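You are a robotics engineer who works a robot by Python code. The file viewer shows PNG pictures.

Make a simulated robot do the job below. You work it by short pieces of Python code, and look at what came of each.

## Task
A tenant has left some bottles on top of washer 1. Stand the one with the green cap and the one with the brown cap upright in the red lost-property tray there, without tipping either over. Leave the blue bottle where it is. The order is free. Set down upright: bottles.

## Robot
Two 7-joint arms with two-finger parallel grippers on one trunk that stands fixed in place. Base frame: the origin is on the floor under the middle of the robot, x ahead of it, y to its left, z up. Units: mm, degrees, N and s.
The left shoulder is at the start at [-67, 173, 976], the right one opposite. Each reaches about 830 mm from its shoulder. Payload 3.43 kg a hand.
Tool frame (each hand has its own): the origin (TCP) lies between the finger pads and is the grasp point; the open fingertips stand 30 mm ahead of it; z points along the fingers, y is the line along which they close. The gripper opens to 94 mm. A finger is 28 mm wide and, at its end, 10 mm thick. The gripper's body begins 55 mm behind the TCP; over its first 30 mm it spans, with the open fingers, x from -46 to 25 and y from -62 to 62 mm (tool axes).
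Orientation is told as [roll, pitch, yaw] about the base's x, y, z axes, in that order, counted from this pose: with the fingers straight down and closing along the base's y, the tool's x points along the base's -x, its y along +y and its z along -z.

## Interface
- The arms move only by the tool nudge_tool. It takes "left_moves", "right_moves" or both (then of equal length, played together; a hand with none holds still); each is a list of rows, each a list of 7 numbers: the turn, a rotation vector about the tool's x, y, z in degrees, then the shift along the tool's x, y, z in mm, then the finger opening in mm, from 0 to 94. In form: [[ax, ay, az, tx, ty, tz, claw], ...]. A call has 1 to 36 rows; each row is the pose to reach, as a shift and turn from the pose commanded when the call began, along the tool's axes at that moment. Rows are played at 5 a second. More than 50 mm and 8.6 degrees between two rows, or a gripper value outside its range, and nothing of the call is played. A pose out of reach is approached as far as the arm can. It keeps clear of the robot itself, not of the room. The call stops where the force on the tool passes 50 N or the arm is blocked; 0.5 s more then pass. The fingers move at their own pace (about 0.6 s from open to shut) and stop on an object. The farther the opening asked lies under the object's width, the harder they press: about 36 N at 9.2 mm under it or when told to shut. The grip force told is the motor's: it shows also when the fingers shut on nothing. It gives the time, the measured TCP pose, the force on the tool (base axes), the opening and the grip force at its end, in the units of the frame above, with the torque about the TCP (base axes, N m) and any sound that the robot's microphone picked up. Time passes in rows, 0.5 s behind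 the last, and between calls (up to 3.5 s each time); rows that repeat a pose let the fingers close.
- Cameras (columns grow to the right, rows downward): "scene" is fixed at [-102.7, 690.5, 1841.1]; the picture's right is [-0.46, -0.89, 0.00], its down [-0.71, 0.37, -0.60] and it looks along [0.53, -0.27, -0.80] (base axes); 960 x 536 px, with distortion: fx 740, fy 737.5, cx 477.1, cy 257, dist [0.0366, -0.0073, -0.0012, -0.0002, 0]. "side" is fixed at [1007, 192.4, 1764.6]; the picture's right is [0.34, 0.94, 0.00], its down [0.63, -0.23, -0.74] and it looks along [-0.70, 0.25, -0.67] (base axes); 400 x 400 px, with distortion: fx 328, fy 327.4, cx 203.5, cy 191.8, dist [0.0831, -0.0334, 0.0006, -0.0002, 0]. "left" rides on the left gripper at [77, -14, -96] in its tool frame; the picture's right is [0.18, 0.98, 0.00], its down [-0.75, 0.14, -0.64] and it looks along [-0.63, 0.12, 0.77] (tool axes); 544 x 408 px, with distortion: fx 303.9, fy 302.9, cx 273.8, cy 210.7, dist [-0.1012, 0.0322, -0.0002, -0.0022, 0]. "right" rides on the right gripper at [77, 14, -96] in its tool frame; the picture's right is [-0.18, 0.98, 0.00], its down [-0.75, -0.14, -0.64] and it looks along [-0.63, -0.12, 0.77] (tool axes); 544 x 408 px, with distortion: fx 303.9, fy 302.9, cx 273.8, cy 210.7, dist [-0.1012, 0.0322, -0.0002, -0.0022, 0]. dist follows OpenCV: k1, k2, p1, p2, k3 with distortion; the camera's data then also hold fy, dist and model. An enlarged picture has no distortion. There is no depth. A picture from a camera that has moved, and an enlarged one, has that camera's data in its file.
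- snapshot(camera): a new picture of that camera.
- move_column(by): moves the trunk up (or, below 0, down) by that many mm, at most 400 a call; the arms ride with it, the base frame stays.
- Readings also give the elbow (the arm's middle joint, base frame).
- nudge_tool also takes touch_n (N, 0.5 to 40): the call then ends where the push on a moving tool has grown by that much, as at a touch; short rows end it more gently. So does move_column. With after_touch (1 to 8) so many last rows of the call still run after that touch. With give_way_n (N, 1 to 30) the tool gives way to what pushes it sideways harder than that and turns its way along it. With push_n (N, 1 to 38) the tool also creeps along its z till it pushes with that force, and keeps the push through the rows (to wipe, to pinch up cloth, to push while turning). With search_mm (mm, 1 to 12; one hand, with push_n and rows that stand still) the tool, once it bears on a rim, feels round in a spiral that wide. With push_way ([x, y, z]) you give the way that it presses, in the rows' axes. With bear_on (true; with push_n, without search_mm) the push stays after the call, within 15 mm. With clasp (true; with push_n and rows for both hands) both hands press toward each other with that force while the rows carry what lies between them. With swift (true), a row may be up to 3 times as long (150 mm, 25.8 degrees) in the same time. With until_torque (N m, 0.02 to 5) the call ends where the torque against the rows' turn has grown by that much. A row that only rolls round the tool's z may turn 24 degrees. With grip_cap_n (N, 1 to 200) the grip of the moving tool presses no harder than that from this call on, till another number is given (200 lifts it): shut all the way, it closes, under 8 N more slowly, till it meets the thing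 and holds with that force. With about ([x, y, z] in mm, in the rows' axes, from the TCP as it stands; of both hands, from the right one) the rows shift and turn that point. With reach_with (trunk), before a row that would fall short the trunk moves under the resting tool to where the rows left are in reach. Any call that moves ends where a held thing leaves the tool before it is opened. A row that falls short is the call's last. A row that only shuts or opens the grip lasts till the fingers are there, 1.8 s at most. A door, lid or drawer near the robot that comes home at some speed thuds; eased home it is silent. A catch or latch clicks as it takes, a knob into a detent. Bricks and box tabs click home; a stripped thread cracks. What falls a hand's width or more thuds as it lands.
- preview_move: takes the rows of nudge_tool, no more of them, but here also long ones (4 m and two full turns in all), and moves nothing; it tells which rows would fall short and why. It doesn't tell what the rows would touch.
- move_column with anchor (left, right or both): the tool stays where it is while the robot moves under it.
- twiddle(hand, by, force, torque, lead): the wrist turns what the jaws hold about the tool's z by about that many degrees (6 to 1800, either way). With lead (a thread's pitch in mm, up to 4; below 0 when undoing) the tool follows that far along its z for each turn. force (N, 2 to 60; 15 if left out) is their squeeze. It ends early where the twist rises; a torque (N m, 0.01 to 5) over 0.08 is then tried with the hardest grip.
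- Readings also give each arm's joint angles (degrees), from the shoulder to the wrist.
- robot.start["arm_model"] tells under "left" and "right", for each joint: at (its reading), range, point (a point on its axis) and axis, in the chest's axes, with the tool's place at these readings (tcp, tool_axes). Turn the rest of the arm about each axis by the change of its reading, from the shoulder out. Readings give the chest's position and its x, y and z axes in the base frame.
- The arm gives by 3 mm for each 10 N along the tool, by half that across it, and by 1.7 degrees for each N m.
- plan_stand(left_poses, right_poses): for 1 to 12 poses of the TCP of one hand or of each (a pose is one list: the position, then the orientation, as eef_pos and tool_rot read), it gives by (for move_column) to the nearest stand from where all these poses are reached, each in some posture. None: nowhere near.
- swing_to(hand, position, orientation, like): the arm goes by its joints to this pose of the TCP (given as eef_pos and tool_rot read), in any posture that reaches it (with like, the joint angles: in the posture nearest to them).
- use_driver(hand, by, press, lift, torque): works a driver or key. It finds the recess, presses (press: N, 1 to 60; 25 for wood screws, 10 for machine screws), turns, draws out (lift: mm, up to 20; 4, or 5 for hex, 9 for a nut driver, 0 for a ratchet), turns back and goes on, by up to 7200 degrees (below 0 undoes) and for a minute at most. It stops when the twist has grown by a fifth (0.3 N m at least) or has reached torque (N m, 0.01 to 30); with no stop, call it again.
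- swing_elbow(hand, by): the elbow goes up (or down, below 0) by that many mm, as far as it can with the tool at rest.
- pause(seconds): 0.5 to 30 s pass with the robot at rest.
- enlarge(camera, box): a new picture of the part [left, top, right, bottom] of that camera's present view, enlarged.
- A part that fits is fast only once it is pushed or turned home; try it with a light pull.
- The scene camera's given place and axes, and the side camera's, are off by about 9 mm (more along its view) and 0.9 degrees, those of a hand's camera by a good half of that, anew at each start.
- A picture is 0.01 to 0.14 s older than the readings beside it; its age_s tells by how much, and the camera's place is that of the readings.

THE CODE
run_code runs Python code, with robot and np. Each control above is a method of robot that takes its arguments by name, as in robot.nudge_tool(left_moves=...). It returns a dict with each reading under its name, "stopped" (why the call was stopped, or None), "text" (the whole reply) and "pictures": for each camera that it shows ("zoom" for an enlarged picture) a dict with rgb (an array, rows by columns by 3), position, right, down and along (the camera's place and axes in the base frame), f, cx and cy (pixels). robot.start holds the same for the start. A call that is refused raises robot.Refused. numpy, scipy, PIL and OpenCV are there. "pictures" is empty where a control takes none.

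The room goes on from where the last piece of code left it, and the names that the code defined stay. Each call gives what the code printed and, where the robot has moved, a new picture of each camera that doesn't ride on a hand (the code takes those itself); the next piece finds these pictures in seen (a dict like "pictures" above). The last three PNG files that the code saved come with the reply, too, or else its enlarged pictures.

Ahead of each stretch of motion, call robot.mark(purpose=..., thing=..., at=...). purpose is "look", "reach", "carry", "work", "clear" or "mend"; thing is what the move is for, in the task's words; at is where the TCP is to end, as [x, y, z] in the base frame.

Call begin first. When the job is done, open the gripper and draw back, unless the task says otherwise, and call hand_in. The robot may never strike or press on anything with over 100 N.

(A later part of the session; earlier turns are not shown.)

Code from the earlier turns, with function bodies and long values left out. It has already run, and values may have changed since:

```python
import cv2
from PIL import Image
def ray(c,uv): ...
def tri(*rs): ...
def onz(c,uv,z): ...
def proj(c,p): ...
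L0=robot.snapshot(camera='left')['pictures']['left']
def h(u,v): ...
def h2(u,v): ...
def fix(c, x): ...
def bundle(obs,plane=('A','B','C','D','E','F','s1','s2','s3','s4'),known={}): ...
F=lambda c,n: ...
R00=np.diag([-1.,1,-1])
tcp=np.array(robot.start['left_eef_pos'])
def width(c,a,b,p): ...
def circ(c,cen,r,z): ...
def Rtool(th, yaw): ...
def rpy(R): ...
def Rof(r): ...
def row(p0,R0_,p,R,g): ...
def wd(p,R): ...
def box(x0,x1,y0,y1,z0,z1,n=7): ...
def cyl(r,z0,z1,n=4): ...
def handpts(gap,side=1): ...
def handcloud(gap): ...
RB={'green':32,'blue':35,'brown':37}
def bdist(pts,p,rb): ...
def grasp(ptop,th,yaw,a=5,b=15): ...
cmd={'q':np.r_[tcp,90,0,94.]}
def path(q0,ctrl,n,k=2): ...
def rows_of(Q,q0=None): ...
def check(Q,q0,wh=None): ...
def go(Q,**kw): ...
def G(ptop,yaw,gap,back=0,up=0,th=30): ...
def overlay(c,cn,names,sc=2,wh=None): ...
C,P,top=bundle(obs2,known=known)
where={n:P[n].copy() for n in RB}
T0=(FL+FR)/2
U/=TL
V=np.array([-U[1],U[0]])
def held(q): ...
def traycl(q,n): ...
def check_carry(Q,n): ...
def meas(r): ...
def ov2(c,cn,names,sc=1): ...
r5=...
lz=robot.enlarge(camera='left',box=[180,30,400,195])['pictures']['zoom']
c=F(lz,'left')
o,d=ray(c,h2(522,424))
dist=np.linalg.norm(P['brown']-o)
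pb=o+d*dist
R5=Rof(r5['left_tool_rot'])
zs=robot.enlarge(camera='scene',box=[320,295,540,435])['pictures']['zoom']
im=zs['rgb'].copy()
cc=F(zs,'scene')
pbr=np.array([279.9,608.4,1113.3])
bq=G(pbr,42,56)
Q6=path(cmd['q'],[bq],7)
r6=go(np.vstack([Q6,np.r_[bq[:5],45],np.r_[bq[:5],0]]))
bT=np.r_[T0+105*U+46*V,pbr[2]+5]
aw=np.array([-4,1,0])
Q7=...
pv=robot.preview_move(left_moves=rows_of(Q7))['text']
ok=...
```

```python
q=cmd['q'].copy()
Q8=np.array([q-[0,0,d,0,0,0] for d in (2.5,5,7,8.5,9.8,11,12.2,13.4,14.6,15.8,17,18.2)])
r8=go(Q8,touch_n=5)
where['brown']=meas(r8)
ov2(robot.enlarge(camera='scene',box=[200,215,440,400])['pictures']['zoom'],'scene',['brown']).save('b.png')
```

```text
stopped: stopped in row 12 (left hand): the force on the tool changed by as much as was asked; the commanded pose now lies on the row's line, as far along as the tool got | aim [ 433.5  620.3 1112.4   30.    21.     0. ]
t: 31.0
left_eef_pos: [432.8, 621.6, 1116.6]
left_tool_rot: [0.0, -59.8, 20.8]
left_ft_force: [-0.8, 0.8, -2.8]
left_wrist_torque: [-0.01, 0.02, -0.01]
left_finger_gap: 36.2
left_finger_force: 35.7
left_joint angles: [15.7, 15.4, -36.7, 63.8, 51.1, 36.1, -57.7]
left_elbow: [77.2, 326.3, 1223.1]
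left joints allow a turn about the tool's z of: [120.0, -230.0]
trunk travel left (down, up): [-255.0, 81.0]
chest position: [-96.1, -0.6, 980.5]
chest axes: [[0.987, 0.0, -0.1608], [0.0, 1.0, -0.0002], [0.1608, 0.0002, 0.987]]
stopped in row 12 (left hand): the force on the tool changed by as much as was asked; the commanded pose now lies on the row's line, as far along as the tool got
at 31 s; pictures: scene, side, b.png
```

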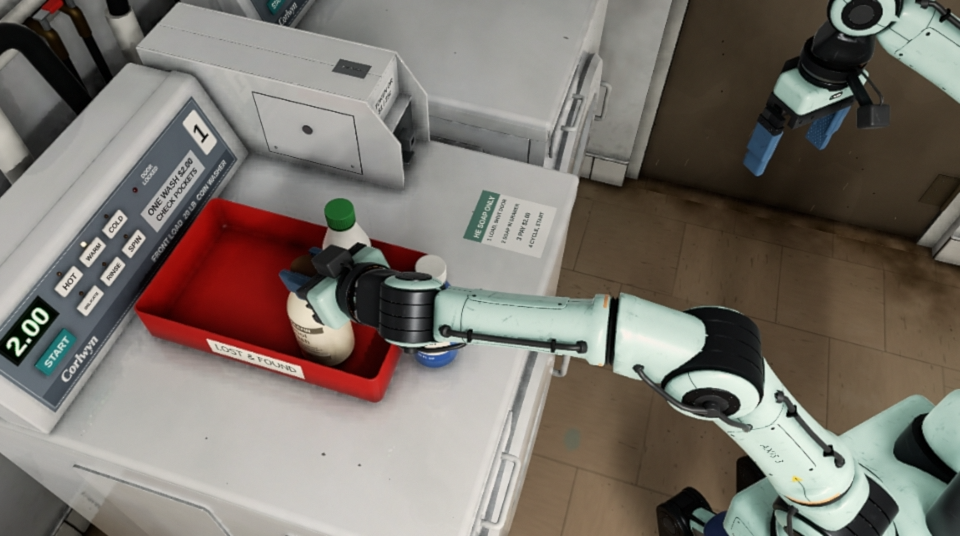

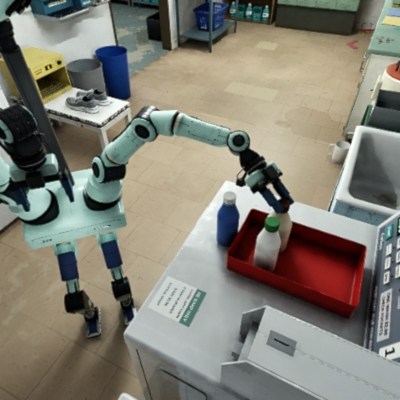

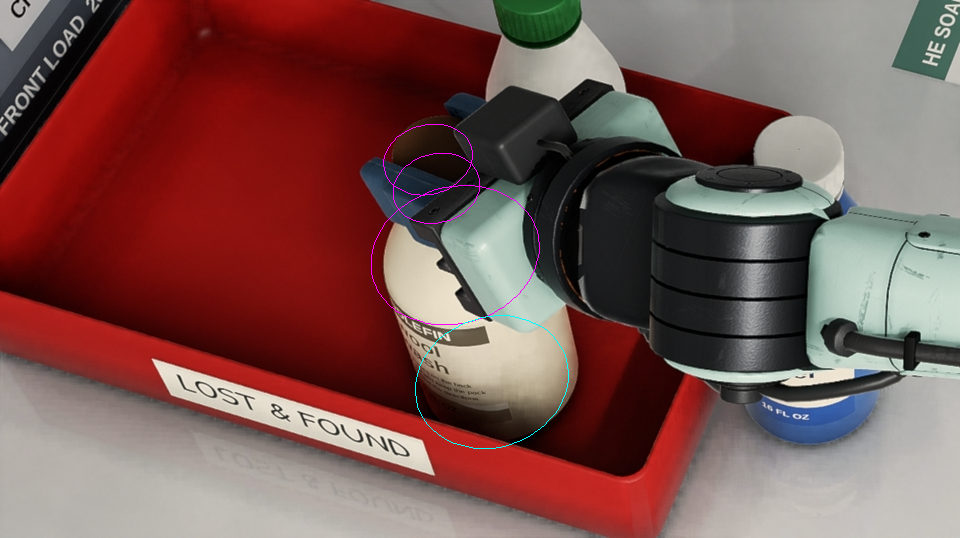

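```python
cmd['q']=np.r_[q[:2],1117.0,30,21,0];b=held(cmd['q']);where['brown']=b-[0,0,0.5]
Qo=np.array([cmd['q']+[0,0,-0.6,0,0,44],cmd['q']+[0,0,-0.6,0,0,64]])
Q9=path(Qo[-1],[G(b,21,64,back=45,up=35),G(b,21,66,back=80,up=55),G(b,23,94,back=135,up=62)],11)
check(Q9,Qo[-1]);pv=robot.preview_move(left_moves=rows_of(np.vstack([Qo,Q9])))['text'];print(pv)
if pv.startswith('every row'):
    robot.mark(purpose='clear',thing='the bottle with the brown cap',at=[round(float(v)) for v in Q9[-1][:3]])
    r9=go(np.vstack([Qo,Q9]))
    ov2(robot.enlarge(camera='scene',box=[120,170,520,420])['pictures']['zoom'],'scene',['blue','green','brown']).save('b.png')
    ov2(robot.enlarge(camera='side',box=[205,160,375,330])['pictures']['zoom'],'side',['blue'],2).save('c.png')
```

```text
clear {'green': 29, 'blue': 38, 'brown': 13} step 25.2 0.6 reach 564
every row is in reach
stopped: None | aim [ 326.   574.3 1246.5   30.    23.    94. ]
t: 35.0
left_eef_pos: [325.8, 573.5, 1246.1]
left_tool_rot: [0.2, -60.1, 22.8]
left_ft_force: [0.1, -1.0, -1.2]
left_wrist_torque: [-0.01, -0.02, 0.03]
left_finger_gap: 92.5
left_finger_force: 0.1
left_joint angles: [5.6, -9.5, -30.7, 70.4, 11.1, 42.0, -30.4]
left_elbow: [-45.2, 301.1, 1272.0]
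left joints allow a turn about the tool's z of: [180.0, -210.0]
trunk travel left (down, up): [-255.0, 81.0]
chest position: [-96.2, -0.9, 980.5]
chest axes: [[0.987, 0.0, -0.1607], [0.0, 1.0, 0.0001], [0.1607, -0.0001, 0.987]]
at 35 s; pictures: scene, side, b.png, c.png
```

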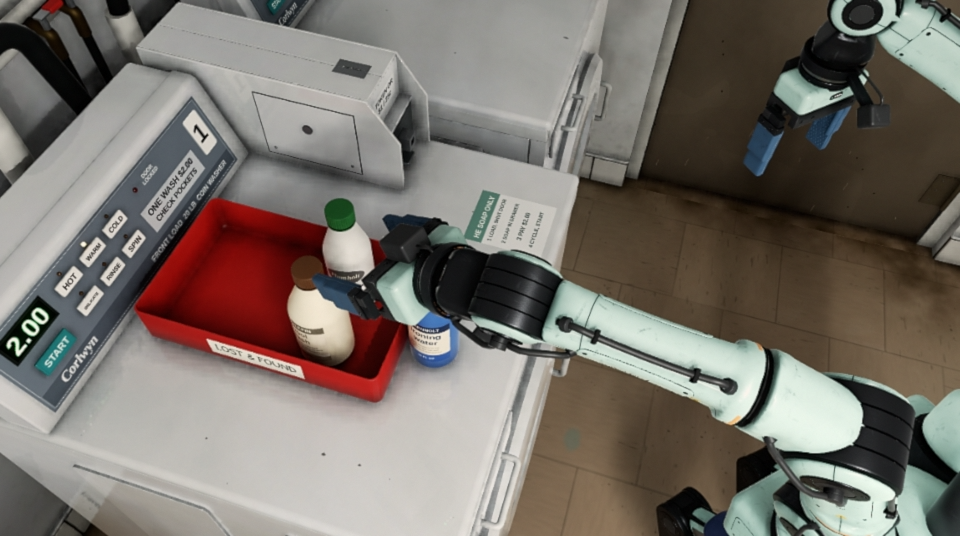

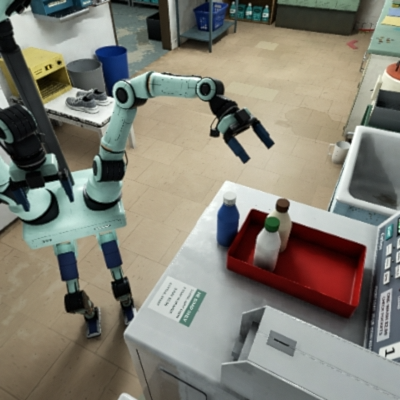

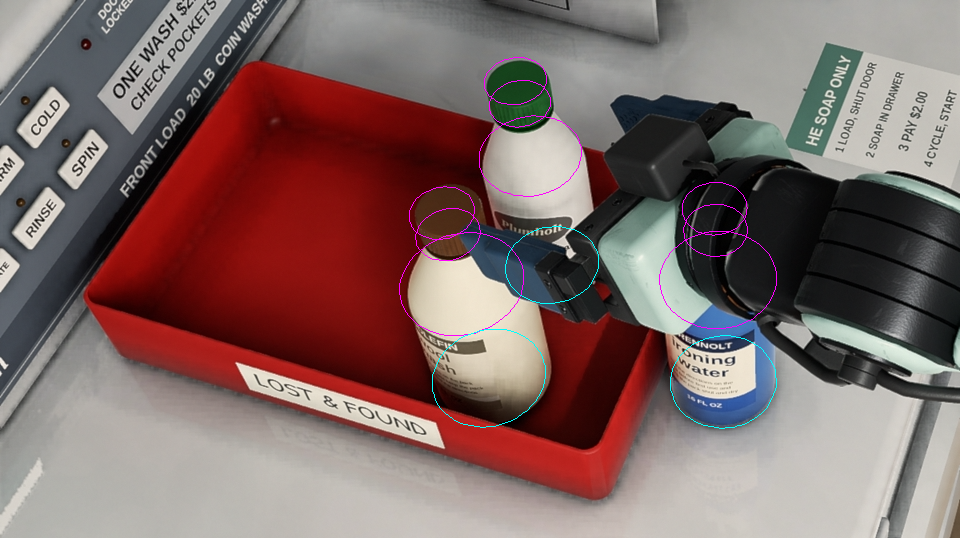

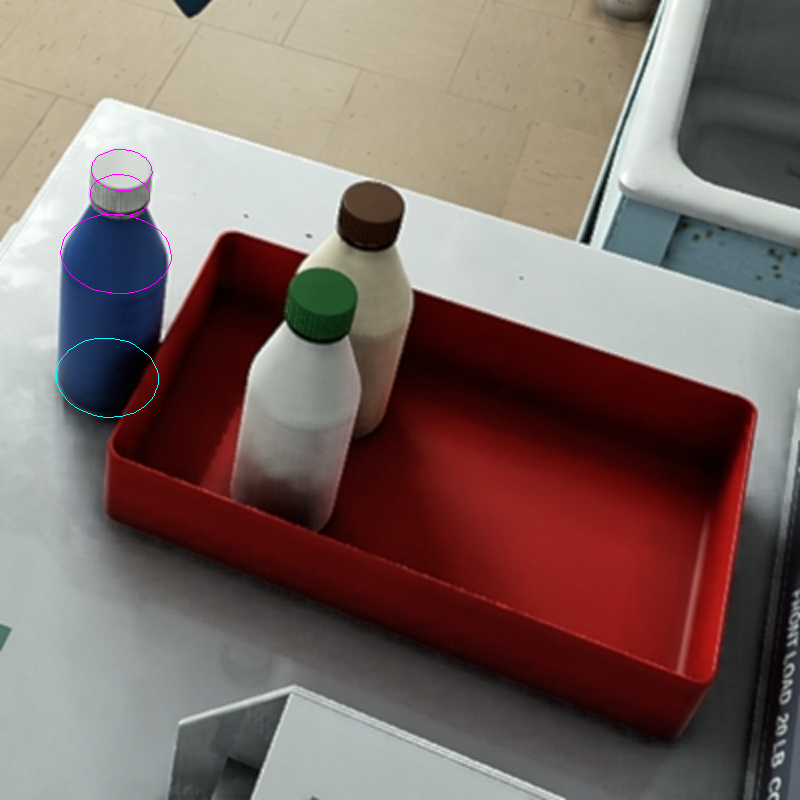

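Request:
hand_in()

```text
Handed in.
```

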